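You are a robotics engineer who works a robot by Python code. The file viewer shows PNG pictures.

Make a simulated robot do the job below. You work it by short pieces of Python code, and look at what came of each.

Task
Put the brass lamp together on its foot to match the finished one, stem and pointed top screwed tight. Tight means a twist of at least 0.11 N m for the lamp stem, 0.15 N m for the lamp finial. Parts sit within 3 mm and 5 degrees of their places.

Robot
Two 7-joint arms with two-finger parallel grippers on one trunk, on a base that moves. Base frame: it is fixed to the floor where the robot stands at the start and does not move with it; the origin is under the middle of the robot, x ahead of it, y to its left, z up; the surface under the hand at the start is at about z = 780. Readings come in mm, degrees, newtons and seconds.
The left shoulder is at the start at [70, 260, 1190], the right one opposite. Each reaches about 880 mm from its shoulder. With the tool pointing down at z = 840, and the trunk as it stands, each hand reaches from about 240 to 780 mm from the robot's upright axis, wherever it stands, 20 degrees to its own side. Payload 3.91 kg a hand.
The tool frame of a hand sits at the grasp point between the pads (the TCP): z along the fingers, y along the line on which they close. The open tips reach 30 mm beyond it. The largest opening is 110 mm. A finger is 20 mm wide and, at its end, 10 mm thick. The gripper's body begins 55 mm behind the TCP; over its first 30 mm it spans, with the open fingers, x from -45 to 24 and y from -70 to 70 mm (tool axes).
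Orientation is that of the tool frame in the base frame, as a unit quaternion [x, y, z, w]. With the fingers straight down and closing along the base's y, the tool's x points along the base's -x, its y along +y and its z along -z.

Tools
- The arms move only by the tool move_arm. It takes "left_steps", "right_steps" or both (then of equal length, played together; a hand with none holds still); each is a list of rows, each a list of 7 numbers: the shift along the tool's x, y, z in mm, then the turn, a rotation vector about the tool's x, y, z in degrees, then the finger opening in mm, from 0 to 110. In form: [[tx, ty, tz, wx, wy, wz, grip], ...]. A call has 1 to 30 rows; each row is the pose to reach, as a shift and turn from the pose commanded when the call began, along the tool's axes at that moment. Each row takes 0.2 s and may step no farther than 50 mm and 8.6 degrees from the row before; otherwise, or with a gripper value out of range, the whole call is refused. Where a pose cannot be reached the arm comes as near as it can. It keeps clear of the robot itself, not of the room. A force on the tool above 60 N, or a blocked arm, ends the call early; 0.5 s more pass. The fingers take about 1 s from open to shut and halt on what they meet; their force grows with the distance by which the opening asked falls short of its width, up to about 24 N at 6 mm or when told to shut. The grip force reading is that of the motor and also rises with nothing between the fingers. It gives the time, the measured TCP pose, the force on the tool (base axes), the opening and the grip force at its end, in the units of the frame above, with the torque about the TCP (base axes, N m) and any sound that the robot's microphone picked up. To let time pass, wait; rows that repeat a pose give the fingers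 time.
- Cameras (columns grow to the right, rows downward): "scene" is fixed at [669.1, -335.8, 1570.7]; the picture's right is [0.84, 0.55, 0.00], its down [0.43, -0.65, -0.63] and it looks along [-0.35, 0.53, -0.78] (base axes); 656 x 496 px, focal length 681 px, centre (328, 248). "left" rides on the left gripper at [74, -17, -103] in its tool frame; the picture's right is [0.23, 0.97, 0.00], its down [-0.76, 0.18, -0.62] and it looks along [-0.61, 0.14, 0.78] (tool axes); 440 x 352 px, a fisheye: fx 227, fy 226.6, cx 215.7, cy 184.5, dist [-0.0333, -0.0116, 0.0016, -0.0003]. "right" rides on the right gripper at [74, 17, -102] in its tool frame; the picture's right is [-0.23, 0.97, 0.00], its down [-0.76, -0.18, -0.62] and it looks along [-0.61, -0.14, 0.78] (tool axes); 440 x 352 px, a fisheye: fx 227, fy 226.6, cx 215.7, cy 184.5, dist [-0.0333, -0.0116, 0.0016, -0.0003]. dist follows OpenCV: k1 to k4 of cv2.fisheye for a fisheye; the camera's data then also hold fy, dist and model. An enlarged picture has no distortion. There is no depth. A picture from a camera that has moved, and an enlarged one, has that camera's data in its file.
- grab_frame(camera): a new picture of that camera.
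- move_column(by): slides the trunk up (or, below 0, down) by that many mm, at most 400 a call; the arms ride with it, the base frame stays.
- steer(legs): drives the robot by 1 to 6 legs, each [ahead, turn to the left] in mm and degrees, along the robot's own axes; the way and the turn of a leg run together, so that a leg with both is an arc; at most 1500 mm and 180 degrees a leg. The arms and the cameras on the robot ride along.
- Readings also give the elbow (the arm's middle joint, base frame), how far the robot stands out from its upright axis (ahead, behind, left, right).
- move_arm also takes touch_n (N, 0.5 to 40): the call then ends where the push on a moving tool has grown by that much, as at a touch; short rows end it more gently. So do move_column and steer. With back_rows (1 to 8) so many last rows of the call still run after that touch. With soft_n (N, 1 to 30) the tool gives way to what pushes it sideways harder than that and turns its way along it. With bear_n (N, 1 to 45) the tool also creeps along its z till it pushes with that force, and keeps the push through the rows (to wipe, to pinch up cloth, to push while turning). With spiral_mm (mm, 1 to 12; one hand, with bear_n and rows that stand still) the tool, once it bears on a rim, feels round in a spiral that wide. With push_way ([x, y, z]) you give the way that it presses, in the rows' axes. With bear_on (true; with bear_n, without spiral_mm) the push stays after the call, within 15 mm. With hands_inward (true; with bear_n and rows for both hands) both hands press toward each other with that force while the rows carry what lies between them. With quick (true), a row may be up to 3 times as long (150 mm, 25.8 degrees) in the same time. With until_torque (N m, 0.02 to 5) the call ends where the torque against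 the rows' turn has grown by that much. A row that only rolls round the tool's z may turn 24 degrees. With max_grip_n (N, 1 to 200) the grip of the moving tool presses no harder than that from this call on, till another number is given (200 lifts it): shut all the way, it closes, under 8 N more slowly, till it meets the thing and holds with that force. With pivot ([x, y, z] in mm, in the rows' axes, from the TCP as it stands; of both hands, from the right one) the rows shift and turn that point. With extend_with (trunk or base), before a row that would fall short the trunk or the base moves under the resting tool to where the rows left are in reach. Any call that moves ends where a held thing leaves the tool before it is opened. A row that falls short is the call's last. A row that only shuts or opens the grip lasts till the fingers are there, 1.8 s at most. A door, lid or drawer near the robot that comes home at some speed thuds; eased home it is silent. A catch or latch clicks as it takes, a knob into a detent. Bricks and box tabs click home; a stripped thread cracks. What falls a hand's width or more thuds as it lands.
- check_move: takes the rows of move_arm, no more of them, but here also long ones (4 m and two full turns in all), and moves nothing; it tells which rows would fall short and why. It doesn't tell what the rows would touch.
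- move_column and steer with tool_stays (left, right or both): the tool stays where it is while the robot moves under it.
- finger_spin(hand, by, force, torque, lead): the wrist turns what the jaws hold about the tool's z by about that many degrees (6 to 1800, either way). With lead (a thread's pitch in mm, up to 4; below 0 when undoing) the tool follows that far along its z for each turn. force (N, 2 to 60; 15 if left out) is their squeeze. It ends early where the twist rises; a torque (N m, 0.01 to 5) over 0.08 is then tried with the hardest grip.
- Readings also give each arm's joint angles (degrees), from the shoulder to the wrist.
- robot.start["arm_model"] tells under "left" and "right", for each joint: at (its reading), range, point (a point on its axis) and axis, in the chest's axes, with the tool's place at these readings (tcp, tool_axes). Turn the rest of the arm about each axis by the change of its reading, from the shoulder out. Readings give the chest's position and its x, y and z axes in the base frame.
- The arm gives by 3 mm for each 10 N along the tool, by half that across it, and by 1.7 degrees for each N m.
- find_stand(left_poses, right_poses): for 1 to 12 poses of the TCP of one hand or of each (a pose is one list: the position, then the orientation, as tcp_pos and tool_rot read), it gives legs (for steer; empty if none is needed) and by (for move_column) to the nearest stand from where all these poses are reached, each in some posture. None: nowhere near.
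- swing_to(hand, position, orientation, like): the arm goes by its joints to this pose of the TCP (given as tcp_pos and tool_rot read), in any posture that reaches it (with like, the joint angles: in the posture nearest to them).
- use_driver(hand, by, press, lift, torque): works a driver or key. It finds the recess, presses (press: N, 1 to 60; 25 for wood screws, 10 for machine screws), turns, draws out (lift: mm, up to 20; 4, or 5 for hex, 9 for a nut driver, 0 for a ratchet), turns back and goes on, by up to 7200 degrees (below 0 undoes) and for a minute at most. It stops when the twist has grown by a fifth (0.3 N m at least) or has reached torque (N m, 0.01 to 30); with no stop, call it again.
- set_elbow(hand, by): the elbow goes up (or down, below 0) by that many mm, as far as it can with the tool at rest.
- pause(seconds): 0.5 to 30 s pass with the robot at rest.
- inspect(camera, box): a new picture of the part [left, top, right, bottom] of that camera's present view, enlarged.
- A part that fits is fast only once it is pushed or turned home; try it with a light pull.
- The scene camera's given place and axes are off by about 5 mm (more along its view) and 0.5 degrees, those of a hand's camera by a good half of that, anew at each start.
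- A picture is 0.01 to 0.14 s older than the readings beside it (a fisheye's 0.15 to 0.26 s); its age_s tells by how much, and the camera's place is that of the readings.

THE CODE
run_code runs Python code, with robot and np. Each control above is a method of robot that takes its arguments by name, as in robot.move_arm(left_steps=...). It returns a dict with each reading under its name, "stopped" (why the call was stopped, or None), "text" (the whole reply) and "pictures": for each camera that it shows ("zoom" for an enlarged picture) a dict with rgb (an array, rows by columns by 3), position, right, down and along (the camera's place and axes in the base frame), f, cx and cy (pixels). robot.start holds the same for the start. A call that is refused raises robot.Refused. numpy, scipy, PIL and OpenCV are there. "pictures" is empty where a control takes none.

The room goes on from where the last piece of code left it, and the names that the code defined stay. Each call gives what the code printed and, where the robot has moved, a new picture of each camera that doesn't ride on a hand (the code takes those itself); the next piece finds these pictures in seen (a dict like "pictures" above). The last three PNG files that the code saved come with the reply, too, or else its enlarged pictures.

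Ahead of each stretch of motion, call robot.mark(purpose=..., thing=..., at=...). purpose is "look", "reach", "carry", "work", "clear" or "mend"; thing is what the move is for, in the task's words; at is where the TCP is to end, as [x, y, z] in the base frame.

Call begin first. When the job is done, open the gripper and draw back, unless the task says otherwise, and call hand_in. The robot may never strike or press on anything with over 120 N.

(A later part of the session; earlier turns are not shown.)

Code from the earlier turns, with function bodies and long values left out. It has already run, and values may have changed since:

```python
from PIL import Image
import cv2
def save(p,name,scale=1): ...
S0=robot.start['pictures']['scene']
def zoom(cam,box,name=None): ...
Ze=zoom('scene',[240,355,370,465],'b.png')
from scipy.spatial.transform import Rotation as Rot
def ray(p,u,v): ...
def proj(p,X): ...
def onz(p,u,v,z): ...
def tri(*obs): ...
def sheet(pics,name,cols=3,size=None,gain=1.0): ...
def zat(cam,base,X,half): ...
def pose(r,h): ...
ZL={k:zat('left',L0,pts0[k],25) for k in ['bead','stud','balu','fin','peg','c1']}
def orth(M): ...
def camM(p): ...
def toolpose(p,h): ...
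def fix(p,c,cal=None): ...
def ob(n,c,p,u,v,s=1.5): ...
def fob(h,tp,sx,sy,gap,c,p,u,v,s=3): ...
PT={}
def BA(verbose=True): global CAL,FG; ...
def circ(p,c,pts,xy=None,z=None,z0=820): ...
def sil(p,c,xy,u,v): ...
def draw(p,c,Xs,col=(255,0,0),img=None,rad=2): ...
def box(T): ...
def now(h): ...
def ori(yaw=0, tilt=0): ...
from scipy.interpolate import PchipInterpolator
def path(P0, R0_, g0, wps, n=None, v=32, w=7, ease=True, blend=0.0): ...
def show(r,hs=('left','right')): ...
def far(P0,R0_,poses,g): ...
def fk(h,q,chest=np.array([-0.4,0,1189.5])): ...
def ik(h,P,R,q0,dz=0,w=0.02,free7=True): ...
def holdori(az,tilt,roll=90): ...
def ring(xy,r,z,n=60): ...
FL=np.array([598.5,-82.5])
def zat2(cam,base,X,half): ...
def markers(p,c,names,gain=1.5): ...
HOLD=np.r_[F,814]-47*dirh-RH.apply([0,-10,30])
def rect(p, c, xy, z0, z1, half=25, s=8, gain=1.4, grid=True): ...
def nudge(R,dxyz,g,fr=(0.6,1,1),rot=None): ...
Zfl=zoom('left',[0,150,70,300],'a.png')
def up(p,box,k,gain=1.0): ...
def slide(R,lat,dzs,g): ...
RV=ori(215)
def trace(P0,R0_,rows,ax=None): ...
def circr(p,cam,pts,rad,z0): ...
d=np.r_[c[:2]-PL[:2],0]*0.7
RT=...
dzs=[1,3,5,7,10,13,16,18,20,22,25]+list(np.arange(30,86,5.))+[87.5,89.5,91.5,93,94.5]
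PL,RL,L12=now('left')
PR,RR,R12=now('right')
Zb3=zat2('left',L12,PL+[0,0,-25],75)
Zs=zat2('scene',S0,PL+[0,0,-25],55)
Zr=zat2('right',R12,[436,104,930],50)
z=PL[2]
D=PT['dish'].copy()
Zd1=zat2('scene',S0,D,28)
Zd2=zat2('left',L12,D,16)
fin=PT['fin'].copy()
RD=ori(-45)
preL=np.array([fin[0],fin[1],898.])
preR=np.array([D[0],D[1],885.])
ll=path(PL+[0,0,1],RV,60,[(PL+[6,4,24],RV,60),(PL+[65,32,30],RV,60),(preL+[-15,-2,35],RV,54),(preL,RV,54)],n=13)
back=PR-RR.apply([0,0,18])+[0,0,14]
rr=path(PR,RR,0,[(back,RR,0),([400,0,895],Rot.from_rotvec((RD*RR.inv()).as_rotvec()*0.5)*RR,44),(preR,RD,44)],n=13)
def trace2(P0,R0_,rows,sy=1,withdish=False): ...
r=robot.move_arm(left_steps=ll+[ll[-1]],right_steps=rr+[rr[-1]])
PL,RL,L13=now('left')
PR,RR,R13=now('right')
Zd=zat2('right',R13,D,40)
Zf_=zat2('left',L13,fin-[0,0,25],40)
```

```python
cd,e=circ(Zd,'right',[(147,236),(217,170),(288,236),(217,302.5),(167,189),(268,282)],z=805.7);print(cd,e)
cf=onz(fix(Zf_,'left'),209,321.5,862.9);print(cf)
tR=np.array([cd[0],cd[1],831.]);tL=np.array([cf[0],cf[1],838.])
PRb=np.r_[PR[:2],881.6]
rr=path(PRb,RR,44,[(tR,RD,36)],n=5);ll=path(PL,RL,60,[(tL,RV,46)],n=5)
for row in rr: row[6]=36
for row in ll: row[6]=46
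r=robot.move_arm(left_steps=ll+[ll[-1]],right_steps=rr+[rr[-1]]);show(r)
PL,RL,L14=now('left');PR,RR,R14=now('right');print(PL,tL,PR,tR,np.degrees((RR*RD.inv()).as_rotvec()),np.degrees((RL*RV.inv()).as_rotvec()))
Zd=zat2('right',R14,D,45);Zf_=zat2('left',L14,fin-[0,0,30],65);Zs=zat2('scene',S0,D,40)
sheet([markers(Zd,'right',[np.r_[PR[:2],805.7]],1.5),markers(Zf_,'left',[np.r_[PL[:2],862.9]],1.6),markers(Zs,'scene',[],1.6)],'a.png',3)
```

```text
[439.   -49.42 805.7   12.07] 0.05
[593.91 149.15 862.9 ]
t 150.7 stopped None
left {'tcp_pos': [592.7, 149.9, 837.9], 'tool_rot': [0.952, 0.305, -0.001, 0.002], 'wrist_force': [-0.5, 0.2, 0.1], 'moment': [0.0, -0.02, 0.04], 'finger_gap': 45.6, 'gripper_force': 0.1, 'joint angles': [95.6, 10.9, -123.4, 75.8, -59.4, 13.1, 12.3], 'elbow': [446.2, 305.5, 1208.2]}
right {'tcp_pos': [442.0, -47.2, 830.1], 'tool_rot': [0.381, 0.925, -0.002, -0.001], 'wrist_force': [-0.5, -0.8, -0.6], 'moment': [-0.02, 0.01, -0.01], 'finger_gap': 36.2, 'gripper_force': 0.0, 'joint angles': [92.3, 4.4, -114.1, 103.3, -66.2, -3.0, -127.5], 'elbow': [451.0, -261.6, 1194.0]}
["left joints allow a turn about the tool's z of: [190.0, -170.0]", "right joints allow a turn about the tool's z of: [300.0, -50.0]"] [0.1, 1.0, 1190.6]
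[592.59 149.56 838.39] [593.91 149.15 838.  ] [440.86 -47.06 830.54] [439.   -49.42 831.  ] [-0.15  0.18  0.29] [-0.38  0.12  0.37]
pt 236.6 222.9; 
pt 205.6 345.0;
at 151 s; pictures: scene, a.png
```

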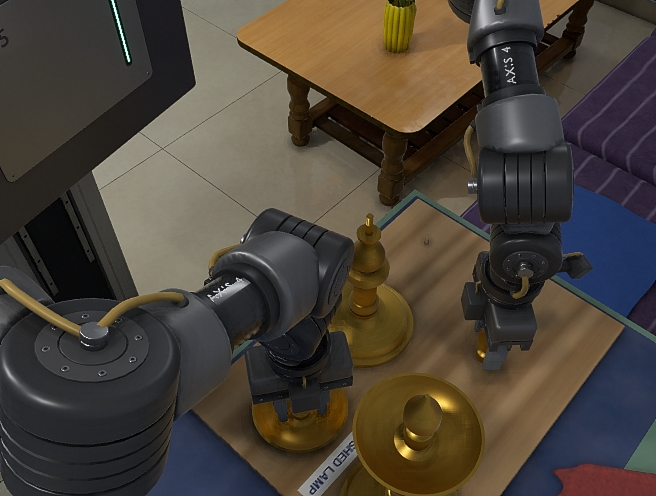

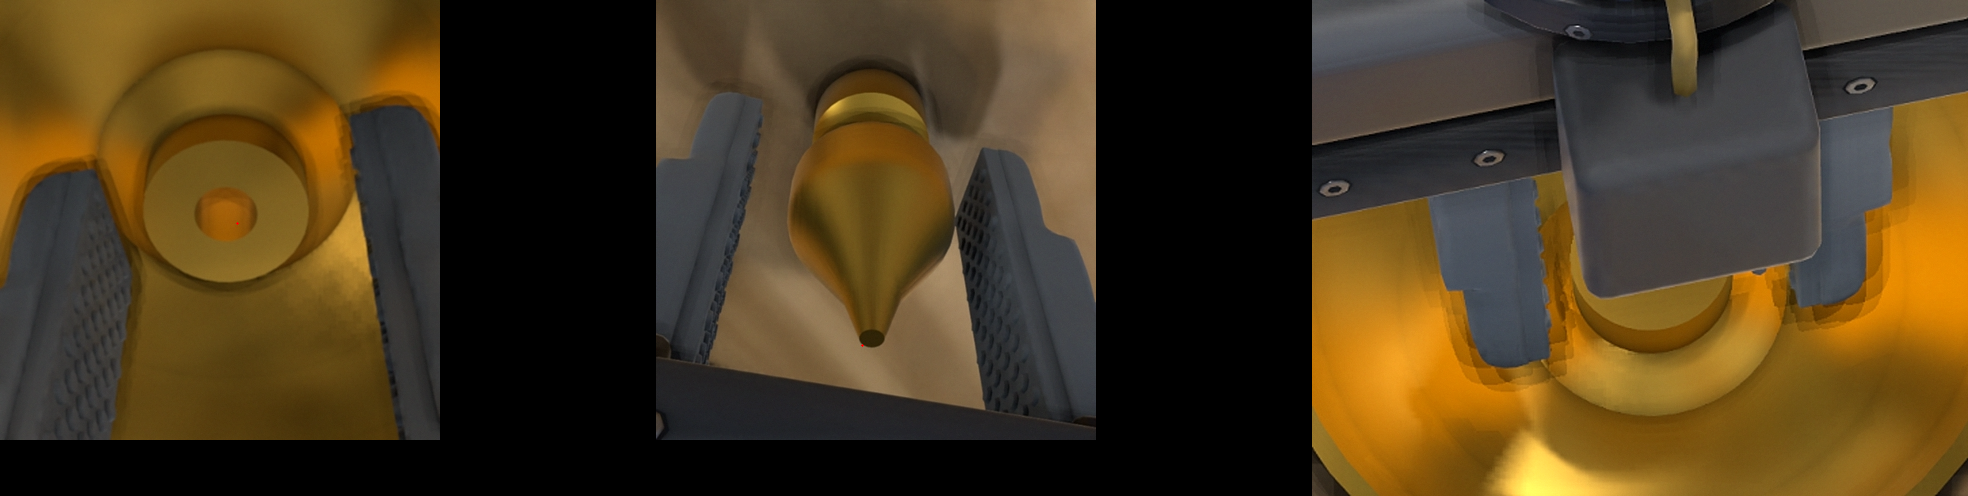

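```python
pts=[(143,212),(225,140),(308,212),(226,282),(167,161),(284,262)]
c,e=circr(Zd,'right',pts,12.05,805.7);print(c,e,RR.inv().apply(c[:3]-PR))
c2,e=circ(Zd,'right',pts,z=805.7);print(c2,e,RR.inv().apply(c2[:3]-PR))
for sx in(1,-1):
    print('R finger',proj(fix(Zd,'right'),[PR+RR.apply([sx*FG[0],sy*(18.1+FG[1]),FG[2]]) for sy in(-1,1)]).round(1).tolist())
    print('L finger',proj(fix(Zf_,'left'),[PL+RL.apply([sx*FG[0],sy*(22.8+FG[1]),FG[2]]) for sy in(-1,1)]).round(1).tolist())
cf=onz(fix(Zf_,'left'),215.5,338.5,862.9);print(cf,RL.inv().apply(cf-PL))
Zq=zat2('left',L14,fin-[0,0,45],45)
V=rect(Zq,'left',PL[:2],745,880,22,6,gain=1.8)
Zs=zat2('scene',S0,fin-[0,0,45],35)
sheet([V,markers(Zq,'left',[],1.8),rect(Zs,'scene',fin[:2],745,880,30,6)],'a.png',3)
```

```text
[439.32 -47.62 804.02  12.05] 0.06 [ 0.69 -1.37 26.53]
[438.79 -46.71 805.7   11.9 ] 0.06 [ 1.71 -1.11 24.85]
R finger [[96.3, 170.5], [348.9, 117.9]]
L finger [[108.3, 100.4], [326.0, 147.2]]
R finger [[134.6, 276.7], [369.7, 231.4]]
L finger [[96.0, 179.9], [298.4, 220.4]]
[594.7  149.61 862.9 ] [  1.6    1.28 -24.52]
left right of view = [-0.74  0.67] centre px 132 top z 880

scene right of view = [0.99 0.15] centre px 180 top z 880
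at 151 s; pictures: a.png
```

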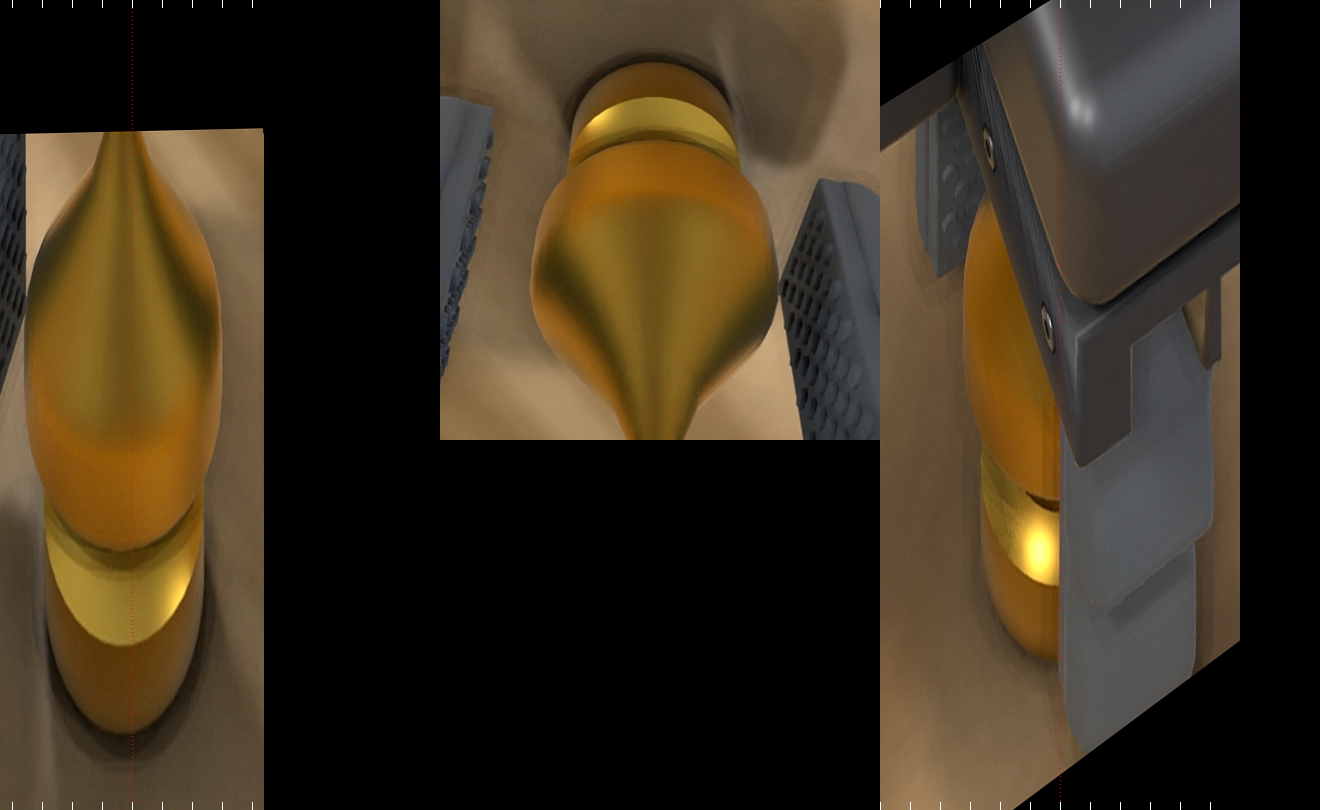

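```python
wl=np.degrees((RL.inv()*RV).as_rotvec());wl[2]=0
wr=np.degrees((RR.inv()*RD).as_rotvec());wr[2]=0
ll=[[1.0,1.3,0,wl[0],wl[1],0,g] for g in (46,0,0,0)]
rr=[[1.0,-1.2,1.2,wr[0],wr[1],0,g] for g in (36,0,0,0)]
r=robot.move_arm(left_steps=ll,right_steps=rr);show(r)
PL,RL,L15=now('left');PR,RR,R15=now('right');print(PL,PR,np.degrees((RR*RD.inv()).as_rotvec()),np.degrees((RL*RV.inv()).as_rotvec()))
Zd=zat2('right',R15,D,45);Zf_=zat2('left',L15,fin-[0,0,30],65);Zs=zat2('scene',S0,D,40)
sheet([markers(Zd,'right',[np.r_[PR[:2],805.7]],1.5),markers(Zf_,'left',[np.r_[PL[:2],862.9]],1.6),markers(Zs,'scene',[],1.6)],'a.png',3)
```

```text
t 152.9 stopped None
left {'tcp_pos': [594.6, 149.1, 837.5], 'tool_rot': [0.953, 0.304, 0.003, -0.002], 'wrist_force': [-0.8, -0.8, -0.1], 'mean force': [0.24, 0.03, 0.09], 'moment': [0.0, 0.01, 0.01], 'finger_gap': 31.0, 'gripper_force': 23.8, 'joint angles': [95.6, 10.2, -123.6, 74.8, -59.8, 13.2, 12.0], 'elbow': [448.3, 300.2, 1209.1]}
right {'tcp_pos': [439.8, -48.1, 837.0], 'tool_rot': [0.384, 0.924, 0.0, 0.0], 'wrist_force': [-4.3, -4.2, 18.3], 'mean force': [-4.08, -4.21, 18.54], 'moment': [-0.07, 0.16, 0.05], 'finger_gap': 0.0, 'gripper_force': 19.0, 'joint angles': [92.7, 4.6, -113.6, 104.2, -66.6, -2.9, -126.4], 'elbow': [450.2, -263.1, 1199.5]}
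["left joints allow a turn about the tool's z of: [190.0, -170.0]", "right joints allow a turn about the tool's z of: [300.0, -50.0]"] [-0.8, -0.6, 1190.8]
[595.44 149.   838.73] [438.11 -49.33 836.02] [-0.09  0.12 -0.12] [ 0.34 -0.15  0.33]
pt 211.3 227.9; 
pt 219.4 338.6;
at 153 s; pictures: scene, a.png
```

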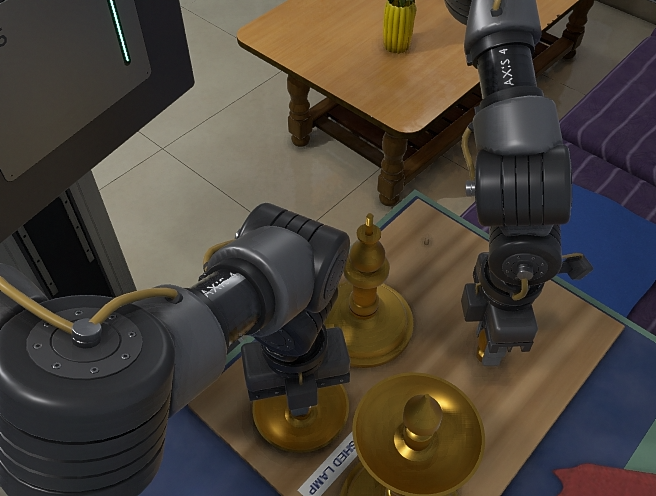

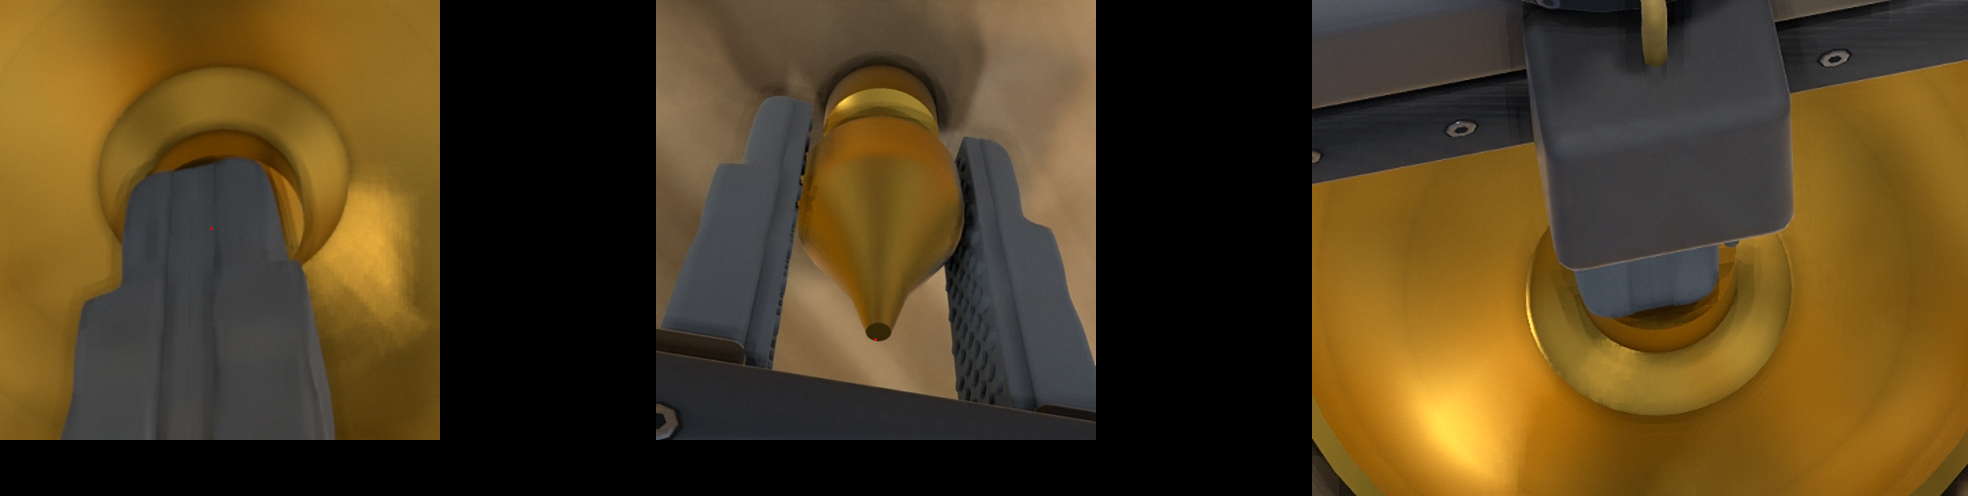

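```python
Zs=zat2('scene',S0,D,62);Zd=zat2('right',R15,D,75);Zd3=zat2('right',R15,D,30)
im=draw(Zs,'scene',ring(D,58,811.8,90),img=np.clip(Zs['rgb']*1.5,0,255).astype(np.uint8),rad=1)
sheet([{'rgb':im},markers(Zd,'right',[],1.5),markers(Zd3,'right',[],1.6)],'a.png',3)
sheet([rect(ZL['stud'],'left',D[:2],735,865,66,6,grid=False),rect(Zfl,'left',FL,935,1065,66,6,grid=False)],'b.png',2)
```

```text
left right of view = [-1.    0.01] centre px 396 top z 865
left right of view = [-0.55 -0.83] centre px 396 top z 1065
at 153 s; pictures: a.png, b.png
```

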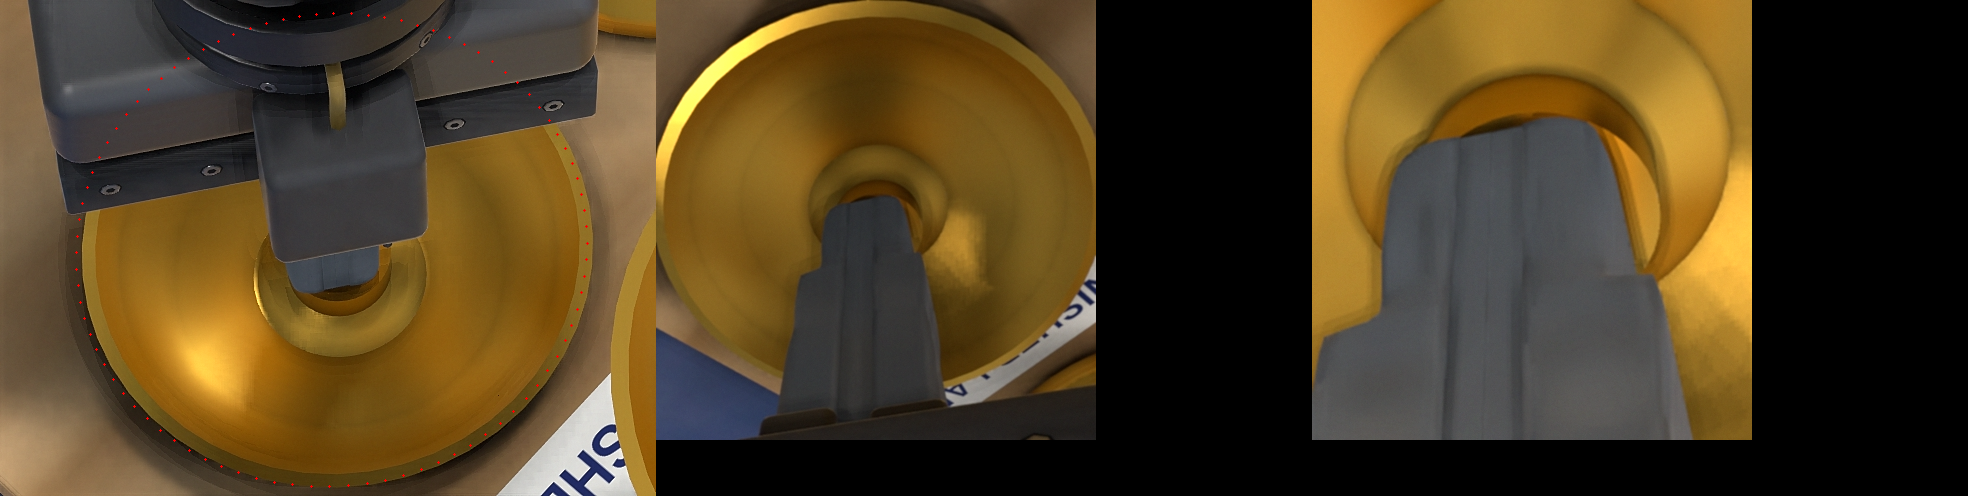

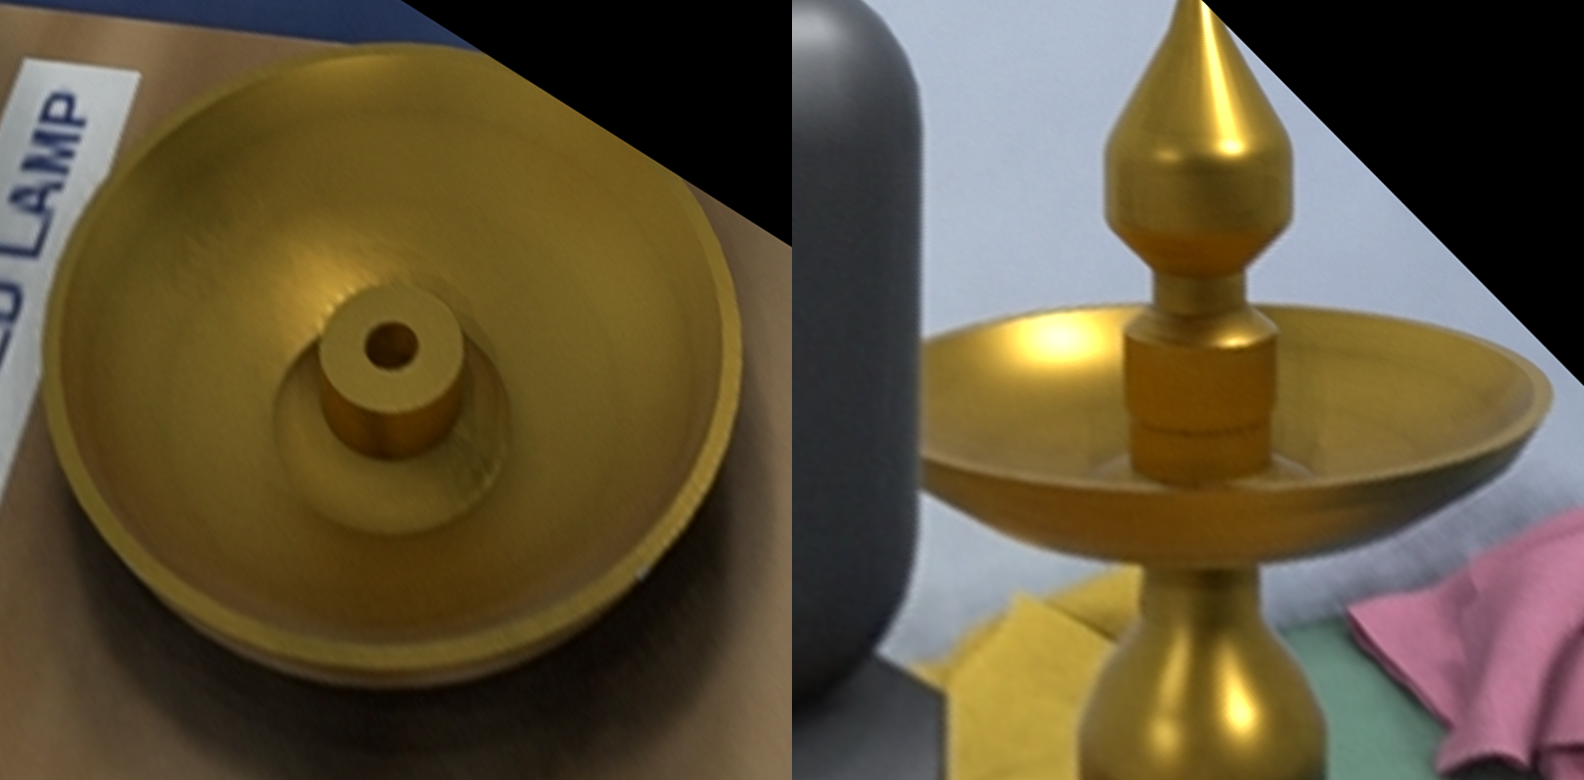

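```python
cc,e=circ(Zd3,'right',[(34,155),(72,45),(418,150),(385,50),(375,240),(65,240)],z=793.5);print(cc,e,RR.inv().apply(cc[:3]-PR))
robot.mark(purpose='mend',thing='dish of the lamp (grip anew)',at=[float(cc[0]),float(cc[1]),830.])
rows=[[0,0,-8,0,0,0,0],[0,0,-9,0,0,0,40],[0,0,-9,0,0,0,40],[0.3,0.6,-4,0,0,0,40],[0.3,0.6,-1.2,0,0,0,40],[0.3,0.6,-1.2,0,0,0,40]]
r=robot.move_arm(right_steps=rows);show(r,['right'])
PR,RR,R15=now('right');print(PR)
Zd=zat2('right',R15,D,45);save(markers(Zd,'right',[np.r_[PR[:2],805.7]],1.5),'a.png')
```

```text
[439.11 -47.65 793.5   19.57] 0.44 [ 0.47  2.01 42.51]
t 154.2 stopped None
right {'tcp_pos': [439.6, -46.8, 830.4], 'tool_rot': [0.384, 0.923, 0.004, 0.002], 'wrist_force': [-0.3, -0.2, 1.0], 'moment': [0.02, 0.01, -0.02], 'finger_gap': 40.2, 'gripper_force': 0.1, 'joint angles': [92.2, 4.5, -113.9, 104.1, -66.2, -4.0, -126.5], 'elbow': [450.1, -262.7, 1192.4]}
["right joints allow a turn about the tool's z of: [300.0, -50.0]"] [-0.9, -0.1, 1190.1]
[439.82 -47.87 831.12]
pt 224.7 225.7;
at 154 s; pictures: scene, a.png
```

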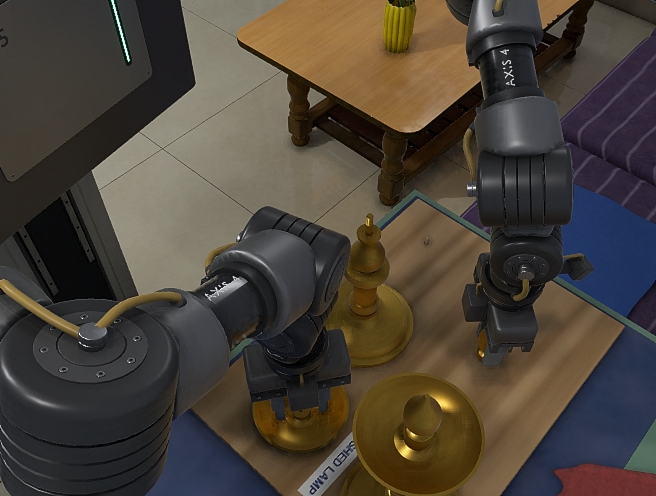

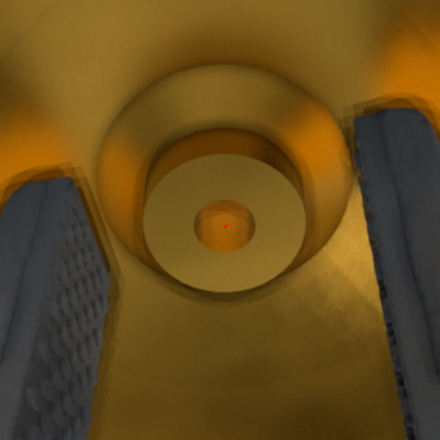

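```python
r=robot.move_arm(right_steps=[[0,0,0,0,0,0,0]]*3,max_grip_n=6);show(r,['right'])
PR,RR,R15=now('right');print(PR)
Zd=zat2('right',R15,D,45);Zs=zat2('scene',S0,D,40);sheet([markers(Zd,'right',[np.r_[PR[:2],805.7]],1.5),markers(Zs,'scene',[],1.6)],'a.png',2)
```

```text
t 155.9 stopped None
right {'tcp_pos': [439.5, -47.6, 831.8], 'tool_rot': [0.383, 0.924, 0.004, 0.004], 'wrist_force': [-0.7, -0.1, 4.5], 'mean force': [-0.01, -0.1, 2.11], 'moment': [-0.02, -0.04, 0.01], 'finger_gap': 27.8, 'gripper_force': 4.2, 'joint angles': [92.4, 4.5, -113.8, 104.3, -66.3, -3.9, -126.4], 'elbow': [447.5, -261.6, 1191.9]}
["right joints allow a turn about the tool's z of: [300.0, -50.0]"] [-1.4, -0.1, 1190.1]
[439.09 -48.43 832.71]
pt 219.2 224.7;
at 156 s; pictures: scene, a.png
```

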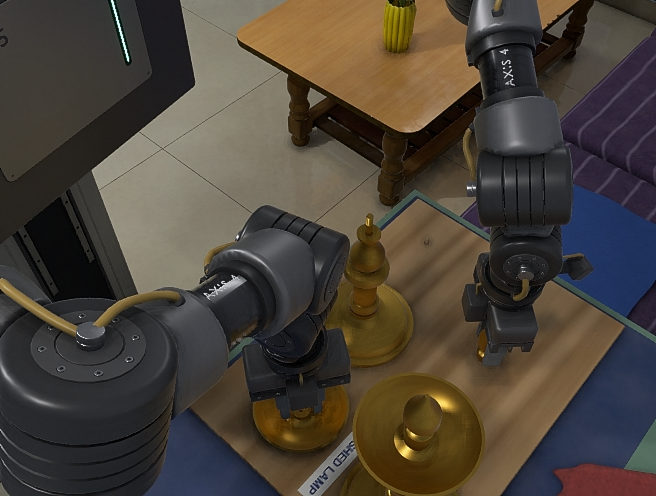

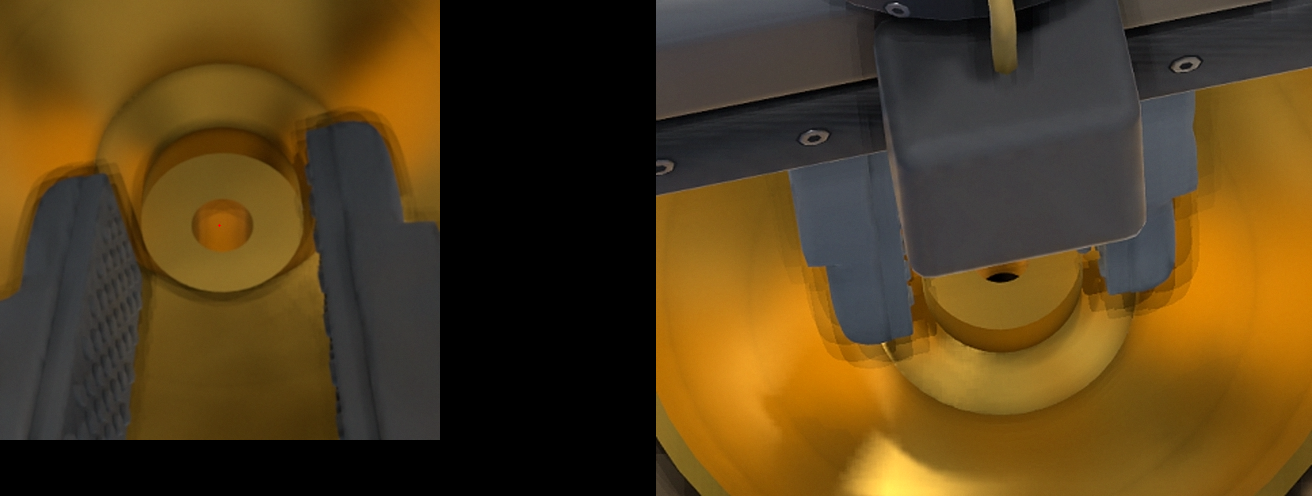

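```python
import matplotlib
matplotlib.use('Agg')
import matplotlib.pyplot as plt
q=fix(Zfl,'left');o=q['position'];d=FL-o[:2];d/=np.linalg.norm(d);e=np.array([d[1],-d[0]])
ax_xy=FL+e*2.0
fig,ax=plt.subplots(figsize=(10,6))
for u,v in [(1553,398),(1546,420),(1531,445),(1506,470),(1470,497),(1430,521),(1380,543),(1300,560),(1200,567),(1100,560),(1020,535),(960,500)]:
    X=np.r_[FL+e*((u-792)/6-66),1065-v/6];t=np.linspace(0.6,1.4,400)[:,None];Pp=o+(X-o)*t
    ax.plot(np.hypot(*(Pp[:,:2]-ax_xy).T),Pp[:,2],lw=.7)
ax.set_xlim(0,65);ax.set_ylim(970,1010);ax.set_aspect('equal');ax.grid();plt.savefig('a.png')
def enh(p):
    g=cv2.cvtColor(p['rgb'],cv2.COLOR_RGB2GRAY).astype(np.float32);g=cv2.GaussianBlur(g,(0,0),1.5);h=(g-cv2.GaussianBlur(g,(0,0),7))/(cv2.GaussianBlur(g,(0,0),7)+10)
    return {'rgb':np.repeat(np.clip(128+h*2200,0,255).astype(np.uint8)[...,None],3,2)}
sheet([enh(Ze),enh(rect(ZL['stud'],'left',D[:2],735,865,66,4,grid=False,gain=1))],'b.png',2)
```

```text
Traceback (most recent call last):
  File "code59", line 2, in <module>
    import matplotlib
ModuleNotFoundError: No module named 'matplotlib'
at 156 s; pictures: none, as the robot has not moved
```

```python
q=fix(Zfl,'left');o=q['position'];d=FL-o[:2];d/=np.linalg.norm(d);e=np.array([d[1],-d[0]])
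ax_xy=FL+e*2.0
im=np.full((640,1040,3),255,np.uint8);S=16
for x in range(0,66,5): cv2.line(im,(x*S,0),(x*S,640),(210,210,210),1);cv2.putText(im,str(x),(x*S+2,630),0,.45,(0,0,0))
for z in range(970,1011,5): cv2.line(im,(0,(1010-z)*S),(1040,(1010-z)*S),(210,210,210),1);cv2.putText(im,str(z),(2,(1010-z)*S-2),0,.45,(0,0,0))
for u,v in [(1553,398),(1546,420),(1531,445),(1506,470),(1470,497),(1430,521),(1380,543),(1300,560),(1200,567),(1100,560),(1020,535),(960,500)]:
    X=np.r_[FL+e*((u-792)/6-66),1065-v/6];t=np.linspace(0.6,1.4,400)[:,None];Pp=o+(X-o)*t
    pts=np.c_[np.hypot(*(Pp[:,:2]-ax_xy).T)*S,(1010-Pp[:,2])*S].astype(np.int32)
    cv2.polylines(im,[pts],False,(200,0,0) if u>1190 else (0,0,200),1,cv2.LINE_AA)
Image.fromarray(im).save('a.png')
def enh(p):
    g=cv2.cvtColor(p['rgb'],cv2.COLOR_RGB2GRAY).astype(np.float32);g=cv2.GaussianBlur(g,(0,0),1.5);h=(g-cv2.GaussianBlur(g,(0,0),7))/(cv2.GaussianBlur(g,(0,0),7)+10)
    return {'rgb':np.repeat(np.clip(128+h*2200,0,255).astype(np.uint8)[...,None],3,2)}
sheet([enh(Ze),enh(rect(ZL['stud'],'left',D[:2],735,865,66,4,grid=False,gain=1))],'b.png',2)
```

```text
left right of view = [-1.    0.01] centre px 264 top z 865
at 156 s; pictures: a.png, b.png
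```

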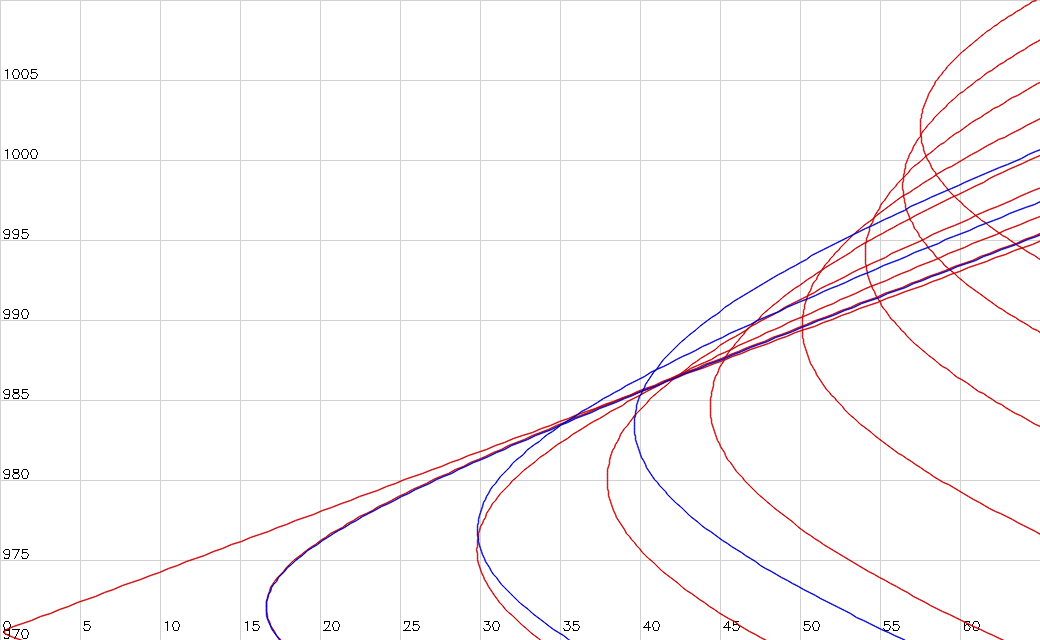

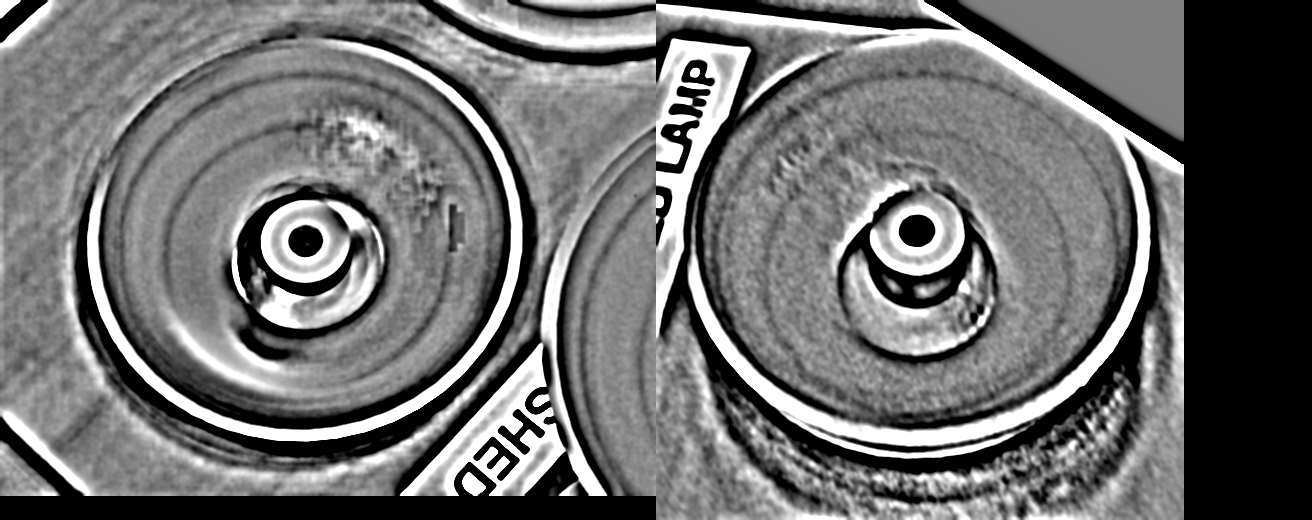

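```python
Dxy=circ(Ze,'scene',[(288.5,241),(322.5,241),(306,225),(305,256.5)],z=805.75)[0][:2];print(Dxy)
for nm,pts in [('cone',[(234,262),(383,258),(308,193),(305,330)]),('ring1',[(165,252),(310,126),(449,255),(305,392),(207,163)]),('ring2',[(117,245),(312,73),(494,240),(170,128),(440,118)]),('inner rim',[(99,240),(510,232),(315,49),(300,429)]),('outer rim',[(87,240),(522,232),(315,38),(300,441)])]:
    print(nm,circ(Ze,'scene',pts,Dxy))
q=fix(ZL['stud'],'left');o=q['position'];d=D[:2]-o[:2];d/=np.linalg.norm(d);e=np.array([d[1],-d[0]])
def unrect(u,v): return tuple(proj(q,np.r_[D[:2]+e*((u-656)/4-66),865-v/4])[0])
Dl=circ(ZL['stud'],'left',[unrect(*p) for p in [(869,232),(965,232),(917,189),(917,276)]],z=805.75)[0][:2]
for nm,pts in [('ring1',[(765,270),(915,131),(1068,270),(805,170)]),('ring2',[(720,250),(915,74),(1117,250),(1050,115)]),('inner rim',[(703,240),(1135,235),(915,429),(915,44)])]:
    print(nm,circ(ZL['stud'],'left',[unrect(*p) for p in pts],Dl))
```

```text
[440.05 -48.87]
cone (array([440.06, -48.87, 793.6 ,  20.06]), np.float64(0.49))
ring1 (array([440.05, -48.87, 797.36,  38.62]), np.float64(0.53))
ring2 (array([440.05, -48.87, 806.02,  50.57]), np.float64(0.55))
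inner rim (array([440.05, -48.87, 811.56,  54.68]), np.float64(0.04))
outer rim (array([440.05, -48.87, 811.85,  57.91]), np.float64(0.03))
ring1 (array([440.42, -50.29, 799.88,  38.01]), np.float64(0.88))
ring2 (array([440.39, -50.29, 806.33,  49.55]), np.float64(0.75))
inner rim (array([440.4 , -50.29, 810.97,  53.85]), np.float64(0.6))
at 156 s; pictures: none, as the robot has not moved
```

```python
qR=np.array(r['right_joint angles'])
DC=np.array([439.6,-47.9])
def pinch(cxy,az,beta=39,s=15,dn=0,dz=0):
    b=np.radians(beta);t=np.array([-np.cos(b),-np.sin(b)]);n=np.array([-np.sin(b),np.cos(b)])
    ref=np.array([54.7,811.7]);mid=((n@[53,803.8])+(n@[53.8,811.7]))/2
    tip=n*(mid+dn)+t*(t@ref+s);tcp=tip-30.75*t
    u=-np.array([np.cos(np.radians(az)),np.sin(np.radians(az))])
    return np.r_[cxy+u*tcp[0],tcp[1]+dz],holdori(az,90-beta)
for az in (45,60,75):
    P,R=pinch(DC,az);print(az,P,*ik('right',P,R,qR))
    P,R=pinch(np.array([436.4,104.2]),az,dz=235);print(az,P,*ik('right',P,R,qR))
AZ2=60
Pp,Rp=pinch(DC,AZ2,s=-14,dn=1.2)
def slerp(Ra,Rb,f): return Rot.from_rotvec((Rb*Ra.inv()).as_rotvec()*f)*Ra
rr=path(PR,RR,34,[(PR+[-1,-2,26],slerp(RR,Rp,.06),34),(np.r_[(PR[:2]*.4+Pp[:2]*.6),868],slerp(RR,Rp,.6),20),(Pp,Rp,12)],v=25)
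for i,row in enumerate(rr): row[6]=34 if i<3 else 12
print(len(rr),Pp,robot.check_move(right_steps=rr)['text']);trace2(PR,RR,rr,1)
```

```text
45 [391.26 -96.24 819.86] [  44.6    45.42  -95.38  133.07    3.98  -54.2  -212.44] 0.06952048905383879 [ 269.29 -508.07  982.8 ]
45 [ 388.06   55.86 1054.86] [ 117.81   -3.91 -101.09  141.2   -70.34  -42.44  -77.32] 0.021477168295820265 [ 404.21 -204.15 1359.48]
60 [ 405.42 -107.1   819.86] [  61.04   48.56 -106.76  127.87   -5.48  -33.27 -205.09] 0.03340655834379377 [ 303.68 -524.25 1049.75]
60 [ 402.22   45.   1054.86] [ 103.33   14.98  -92.54  137.96  -55.64  -35.74 -122.94] 0.007137591261040835 [ 433.14 -328.17 1274.44]
75 [ 421.91 -113.93  819.86] [  69.84   48.24 -110.87  120.03  -11.93  -12.56 -207.41] 0.020753286389144317 [ 322.45 -523.21 1084.93]
75 [ 418.71   38.17 1054.86] [  96.92   24.7   -89.82  130.71  -43.53  -18.95 -153.98] 0.009766623104007246 [ 423.48 -390.21 1232.71]
12 [ 394.53 -125.96  839.04] right hand would fall short: row 10, 11, 12 (row 10: joint 7 at its end (1 is at the shoulder); short by 14.0 mm and 6.0 degrees; another posture of the arm reaches the last pose; with extend_with the robot looks for a place from which the rows are in reach)
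[439. -49. 838.] lamp 47.0 finished 57.0 low 808.0
[439. -50. 854.] lamp 56.0 finished 56.0 low 822.0
[437. -53. 861.] lamp 68.0 finished 60.0 low 828.0
[433. -60. 864.] lamp 82.0 finished 65.0 low 831.0
[427. -70. 866.] lamp 98.0 finished 73.0 low 832.0
[420. -82. 868.] lamp 117.0 finished 84.0 low 833.0
[414. -93. 868.] lamp 136.0 finished 94.0 low 833.0
[ 408. -102.  866.] lamp 153.0 finished 104.0 low 831.0
[ 403. -111.  859.] lamp 162.0 finished 117.0 low 825.0
[ 399. -119.  849.] lamp 170.0 finished 132.0 low 815.0
[ 396. -124.  842.] lamp 175.0 finished 142.0 low 808.0
[ 395. -126.  839.] lamp 177.0 finished 146.0 low 806.0
at 156 s; pictures: scene
```

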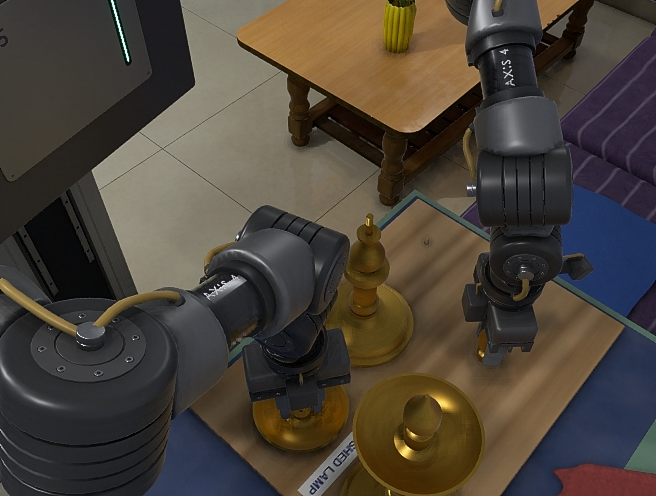

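```python
for az in (-15,0,15,30,40,90,105):
    P1,R1_=pinch(DC,az,s=-14);P2,_=pinch(DC,az);P3,R3_=pinch(np.array([436.4,104.2]),45,dz=235)
    mid=(np.r_[(PR[:2]*.4+P1[:2]*.6),868],slerp(RR,R1_,.6))
    print(az,np.degrees((R1_*RR.inv()).magnitude()).round(0),robot.check_move(right_steps=far(PR,RR,[mid,(P1,R1_),(P2,R1_),(P2+[0,0,200],R1_),(P3,R3_)],12))['text'][:130],ik('right',P2,R1_,qR)[0])
```

```text
-15 77.0 right hand would fall short: row 2, 3, 4, 5 (row 2: joint 2, 5 at its end (1 is at the shoulder); short by 42.0 mm and 27.0 degree [  93.25  -23.   -131.61  120.34  -84.    -34.09  -15.55]
0 67.0 right hand would fall short: row 2, 3, 4, 5 (row 2: joint 2, 5 at its end (1 is at the shoulder); short by 37.0 mm and 21.0 degree [  92.75  -23.   -137.85  127.14  -84.    -47.79  -19.58]
15 58.0 right hand would fall short: row 2, 3, 4, 5 (row 2: joint 2, 5 at its end (1 is at the shoulder); short by 31.0 mm and 16.0 degree [  54.73   22.56 -106.39  133.16  -27.52 -100.07 -147.93]
30 52.0 right hand would fall short: row 2, 3, 4, 5 (row 2: the arm can't take that pose from this posture; short by 26.0 mm and 12.0 degr [  73.1    15.58 -121.92  135.33  -63.82  -88.07 -101.72]
40 51.0 right hand would fall short: row 2, 3, 4, 5 (row 2: joint 7 at its end (1 is at the shoulder); short by 12.0 mm and 6.0 degrees; a [  33.34   42.83  -85.35  134.09    8.54  -60.47 -221.69]
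90 67.0 right hand would fall short: row 2, 3, 4, 5 (row 2: joint 7 at its end (1 is at the shoulder); short by 45.0 mm and 25.0 degrees;  [  75.94   44.6  -113.59  110.26  -17.3     6.64 -213.26]
105 77.0 right hand would fall short: row 1, 2, 3, 4, 5 (row 1: joint 3, 7 at its end (1 is at the shoulder); short by 4.0 mm and 2.0 degre [  81.17   37.79 -117.82   99.12  -21.22   24.29 -220.99]
at 156 s; pictures: scene
```

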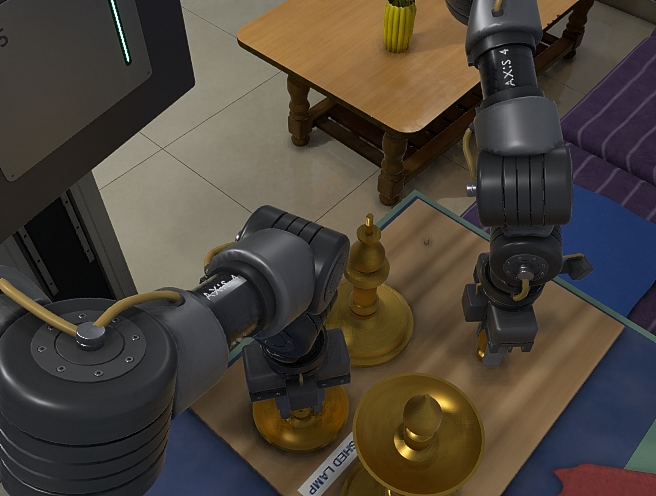

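```python
def pinch(cxy,az,beta=39,s=15,dn=0,dz=0):
    b=np.radians(beta);t=np.array([-np.cos(b),-np.sin(b)]);n=np.array([-np.sin(b),np.cos(b)])
    ref=np.array([54.7,811.7]);mid=((n@[53,803.8])+(n@[53.8,811.7]))/2
    tip=n*(mid+dn)+t*(t@ref+s);tcp=tip-30.75*t
    u=-np.array([np.cos(np.radians(az)),np.sin(np.radians(az))])
    return np.r_[cxy+u*tcp[0],tcp[1]+dz],holdori(az,90-beta,270)
AZ2=55
Pp,Rp=pinch(DC,AZ2,s=-14,dn=1.2)
def rows_from(P0,R0_,poses): return [[float(x) for x in np.r_[R0_.inv().apply(P-P0),np.degrees((R0_.inv()*R).as_rotvec()),g].round(3)] for P,R,g in poses]
def easing(n,a=0.15):
    u=np.arange(1,n+1)/n;vm=1/(1-a)
    return np.where(u<a,vm*u*u/(2*a),np.where(u>1-a,1-vm*(1-u)**2/(2*a),vm*(u-a/2)))
K=np.array([[*PR,0,AZ2+45],[PR[0]-2,PR[1]-3,860,1,AZ2+50],[412,-85,876,22,175],[397,-110,866,42,238],[*Pp,51,270]])
f=PchipInterpolator([0,.09,.48,.8,1],K)
poses=[(k[:3],holdori(AZ2,k[3],k[4]),34 if i<4 else 12) for i,k in enumerate(f(easing(28)))]
rr=rows_from(PR,RR,poses)
Rs=[RR]+[p[1] for p in poses];print(max(np.degrees((a.inv()*b).magnitude()) for a,b in zip(Rs,Rs[1:])),np.degrees((RR.inv()*Rp).magnitude()))
print(robot.check_move(right_steps=rr)['text']);trace2(PR,RR,rr,1)
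P2,_=pinch(DC,AZ2);P3,R3_=pinch(np.array([436.4,104.2]),AZ2,dz=235)
for P,R in ((P2,Rp),(P3,R3_),(HOLD,holdori(45,45,270))): print(ik('right',P,R,np.r_[qR[:6],0]))
```

```text
9.39989905936777 171.03021594146608
every row is in reach
[439. -49. 834.] lamp 45.0 finished 55.0 low 804.0
[439. -49. 840.] lamp 45.0 finished 56.0 low 810.0
[438. -50. 849.] lamp 48.0 finished 55.0 low 819.0
[437. -51. 859.] lamp 50.0 finished 54.0 low 828.0
[436. -53. 863.] lamp 50.0 finished 51.0 low 832.0
[434. -56. 866.] lamp 51.0 finished 48.0 low 835.0
[431. -59. 868.] lamp 54.0 finished 48.0 low 837.0
[428. -63. 871.] lamp 61.0 finished 51.0 low 838.0
[425. -67. 872.] lamp 71.0 finished 59.0 low 839.0
[422. -71. 874.] lamp 85.0 finished 66.0 low 841.0
[419. -75. 875.] lamp 96.0 finished 68.0 low 841.0
[416. -79. 876.] lamp 107.0 finished 73.0 low 842.0
[413. -83. 876.] lamp 121.0 finished 82.0 low 843.0
[411. -87. 876.] lamp 135.0 finished 75.0 low 844.0
[409. -90. 876.] lamp 145.0 finished 71.0 low 843.0
[407. -94. 875.] lamp 146.0 finished 72.0 low 841.0
[405. -97. 874.] lamp 148.0 finished 78.0 low 839.0
[ 403. -100.  872.] lamp 152.0 finished 88.0 low 837.0
[ 401. -104.  870.] lamp 156.0 finished 98.0 low 835.0
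[ 399. -107.  868.] lamp 159.0 finished 107.0 low 832.0
[ 397. -110.  866.] lamp 163.0 finished 117.0 low 830.0
[ 395. -112.  863.] lamp 166.0 finished 130.0 low 827.0
[ 393. -115.  859.] lamp 167.0 finished 144.0 low 823.0
[ 392. -117.  853.] lamp 170.0 finished 147.0 low 818.0
[ 390. -119.  847.] lamp 172.0 finished 148.0 low 813.0
[ 389. -121.  843.] lamp 173.0 finished 150.0 low 809.0
[ 388. -121.  840.] lamp 174.0 finished 152.0 low 807.0
[ 388. -122.  839.] lamp 174.0 finished 152.0 low 806.0
(array([  56.04,   48.08, -103.07,  129.92,   -3.68,  -40.34,  -25.9 ]), np.float64(0.026629052618461182), array([ 293.82, -521.6 , 1030.01]))
(array([109.91,   9.37, -98.12, 139.48, -56.91, -39.89,  70.76]), np.float64(0.02680974805075722), array([ 426.56, -291.64, 1314.34]))
(array([  72.42,    5.98, -104.83,  122.43,  -56.61,  -64.45,   51.12]), np.float64(0.030712941364788634), array([ 428.71, -269.91, 1067.46]))
at 156 s; pictures: scene
```

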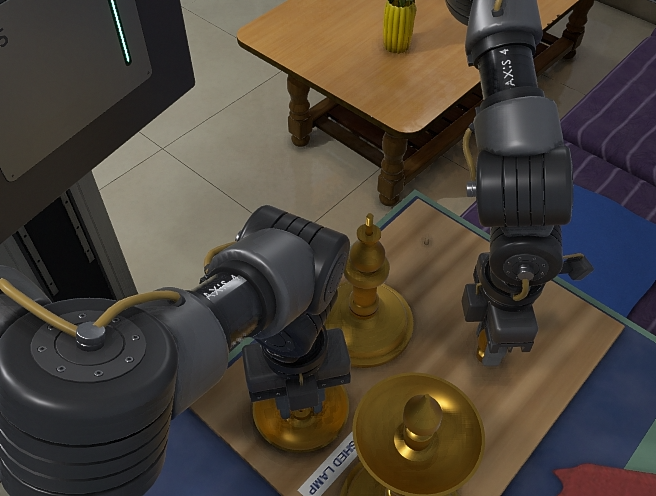

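```python
poses=[(k[:3],holdori(AZ2,k[3],k[4]),34 if i<4 else 12) for i,k in enumerate(f(easing(30,.1)))]
rr=rows_from(PR-[0,0,1],RR,poses)
Rs=[RR]+[p[1] for p in poses];print(max(np.degrees((a.inv()*b).magnitude()) for a,b in zip(Rs,Rs[1:])))
robot.mark(purpose='mend',thing='dish of the lamp (take it by the rim)',at=[float(x) for x in P2])
r=robot.move_arm(right_steps=rr,max_grip_n=200);show(r)
r=robot.pause(seconds=0.5);show(r,['right'])
PR,RR,R16=now('right');print(PR,Pp,np.degrees((RR*Rp.inv()).as_rotvec()))
Zd=zat2('right',R16,np.r_[DC,805],100);Zs=zat2('scene',S0,np.r_[DC,805]-[20,25,0],70)
im=draw(Zd,'right',ring(DC,57.9,811.8,90),img=np.clip(Zd['rgb']*1.4,0,255).astype(np.uint8),rad=1)
sheet([{'rgb':im},markers(Zs,'scene',[],1.6)],'a.png',2);save(R16,'r.png',2)
```

```text
8.289867763728871
t 162.3 stopped None
left {'tcp_pos': [594.9, 149.1, 837.4], 'tool_rot': [0.952, 0.305, 0.001, -0.004], 'wrist_force': [-3.0, 0.3, 0.5], 'moment': [0.03, 0.12, -0.01], 'finger_gap': 31.0, 'gripper_force': 24.2, 'joint angles': [95.8, 10.2, -123.6, 74.9, -60.0, 13.4, 12.1], 'elbow': [447.0, 298.8, 1209.1]}
right {'tcp_pos': [388.0, -120.7, 838.8], 'tool_rot': [0.863, -0.27, 0.128, -0.408], 'wrist_force': [0.1, -0.5, -0.8], 'moment': [0.01, 0.0, 0.01], 'finger_gap': 11.9, 'gripper_force': 0.0, 'joint angles': [51.4, 52.3, -94.0, 134.4, -11.6, -40.9, -24.1], 'elbow': [267.7, -542.8, 1027.2]}
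["right joints allow a turn about the tool's z of: [190.0, -140.0]"] [-0.5, -0.4, 1189.3]
t 162.8 stopped None
right {'tcp_pos': [387.8, -120.8, 838.8], 'tool_rot': [0.863, -0.27, 0.128, -0.408], 'wrist_force': [0.0, -0.8, -0.8], 'mean force': [0.02, 0.19, 0.13], 'moment': [0.0, -0.04, 0.0], 'finger_gap': 11.9, 'gripper_force': 0.1, 'joint angles': [51.4, 52.3, -94.0, 134.4, -11.6, -41.0, -24.2], 'elbow': [267.7, -542.8, 1027.2]}
[] [-0.5, -0.5, 1189.2]
[ 386.67 -119.61  838.44] [ 387.9  -121.74  839.04] [-0.16 -0.01  0.21]
at 163 s; pictures: scene, a.png, r.png
```

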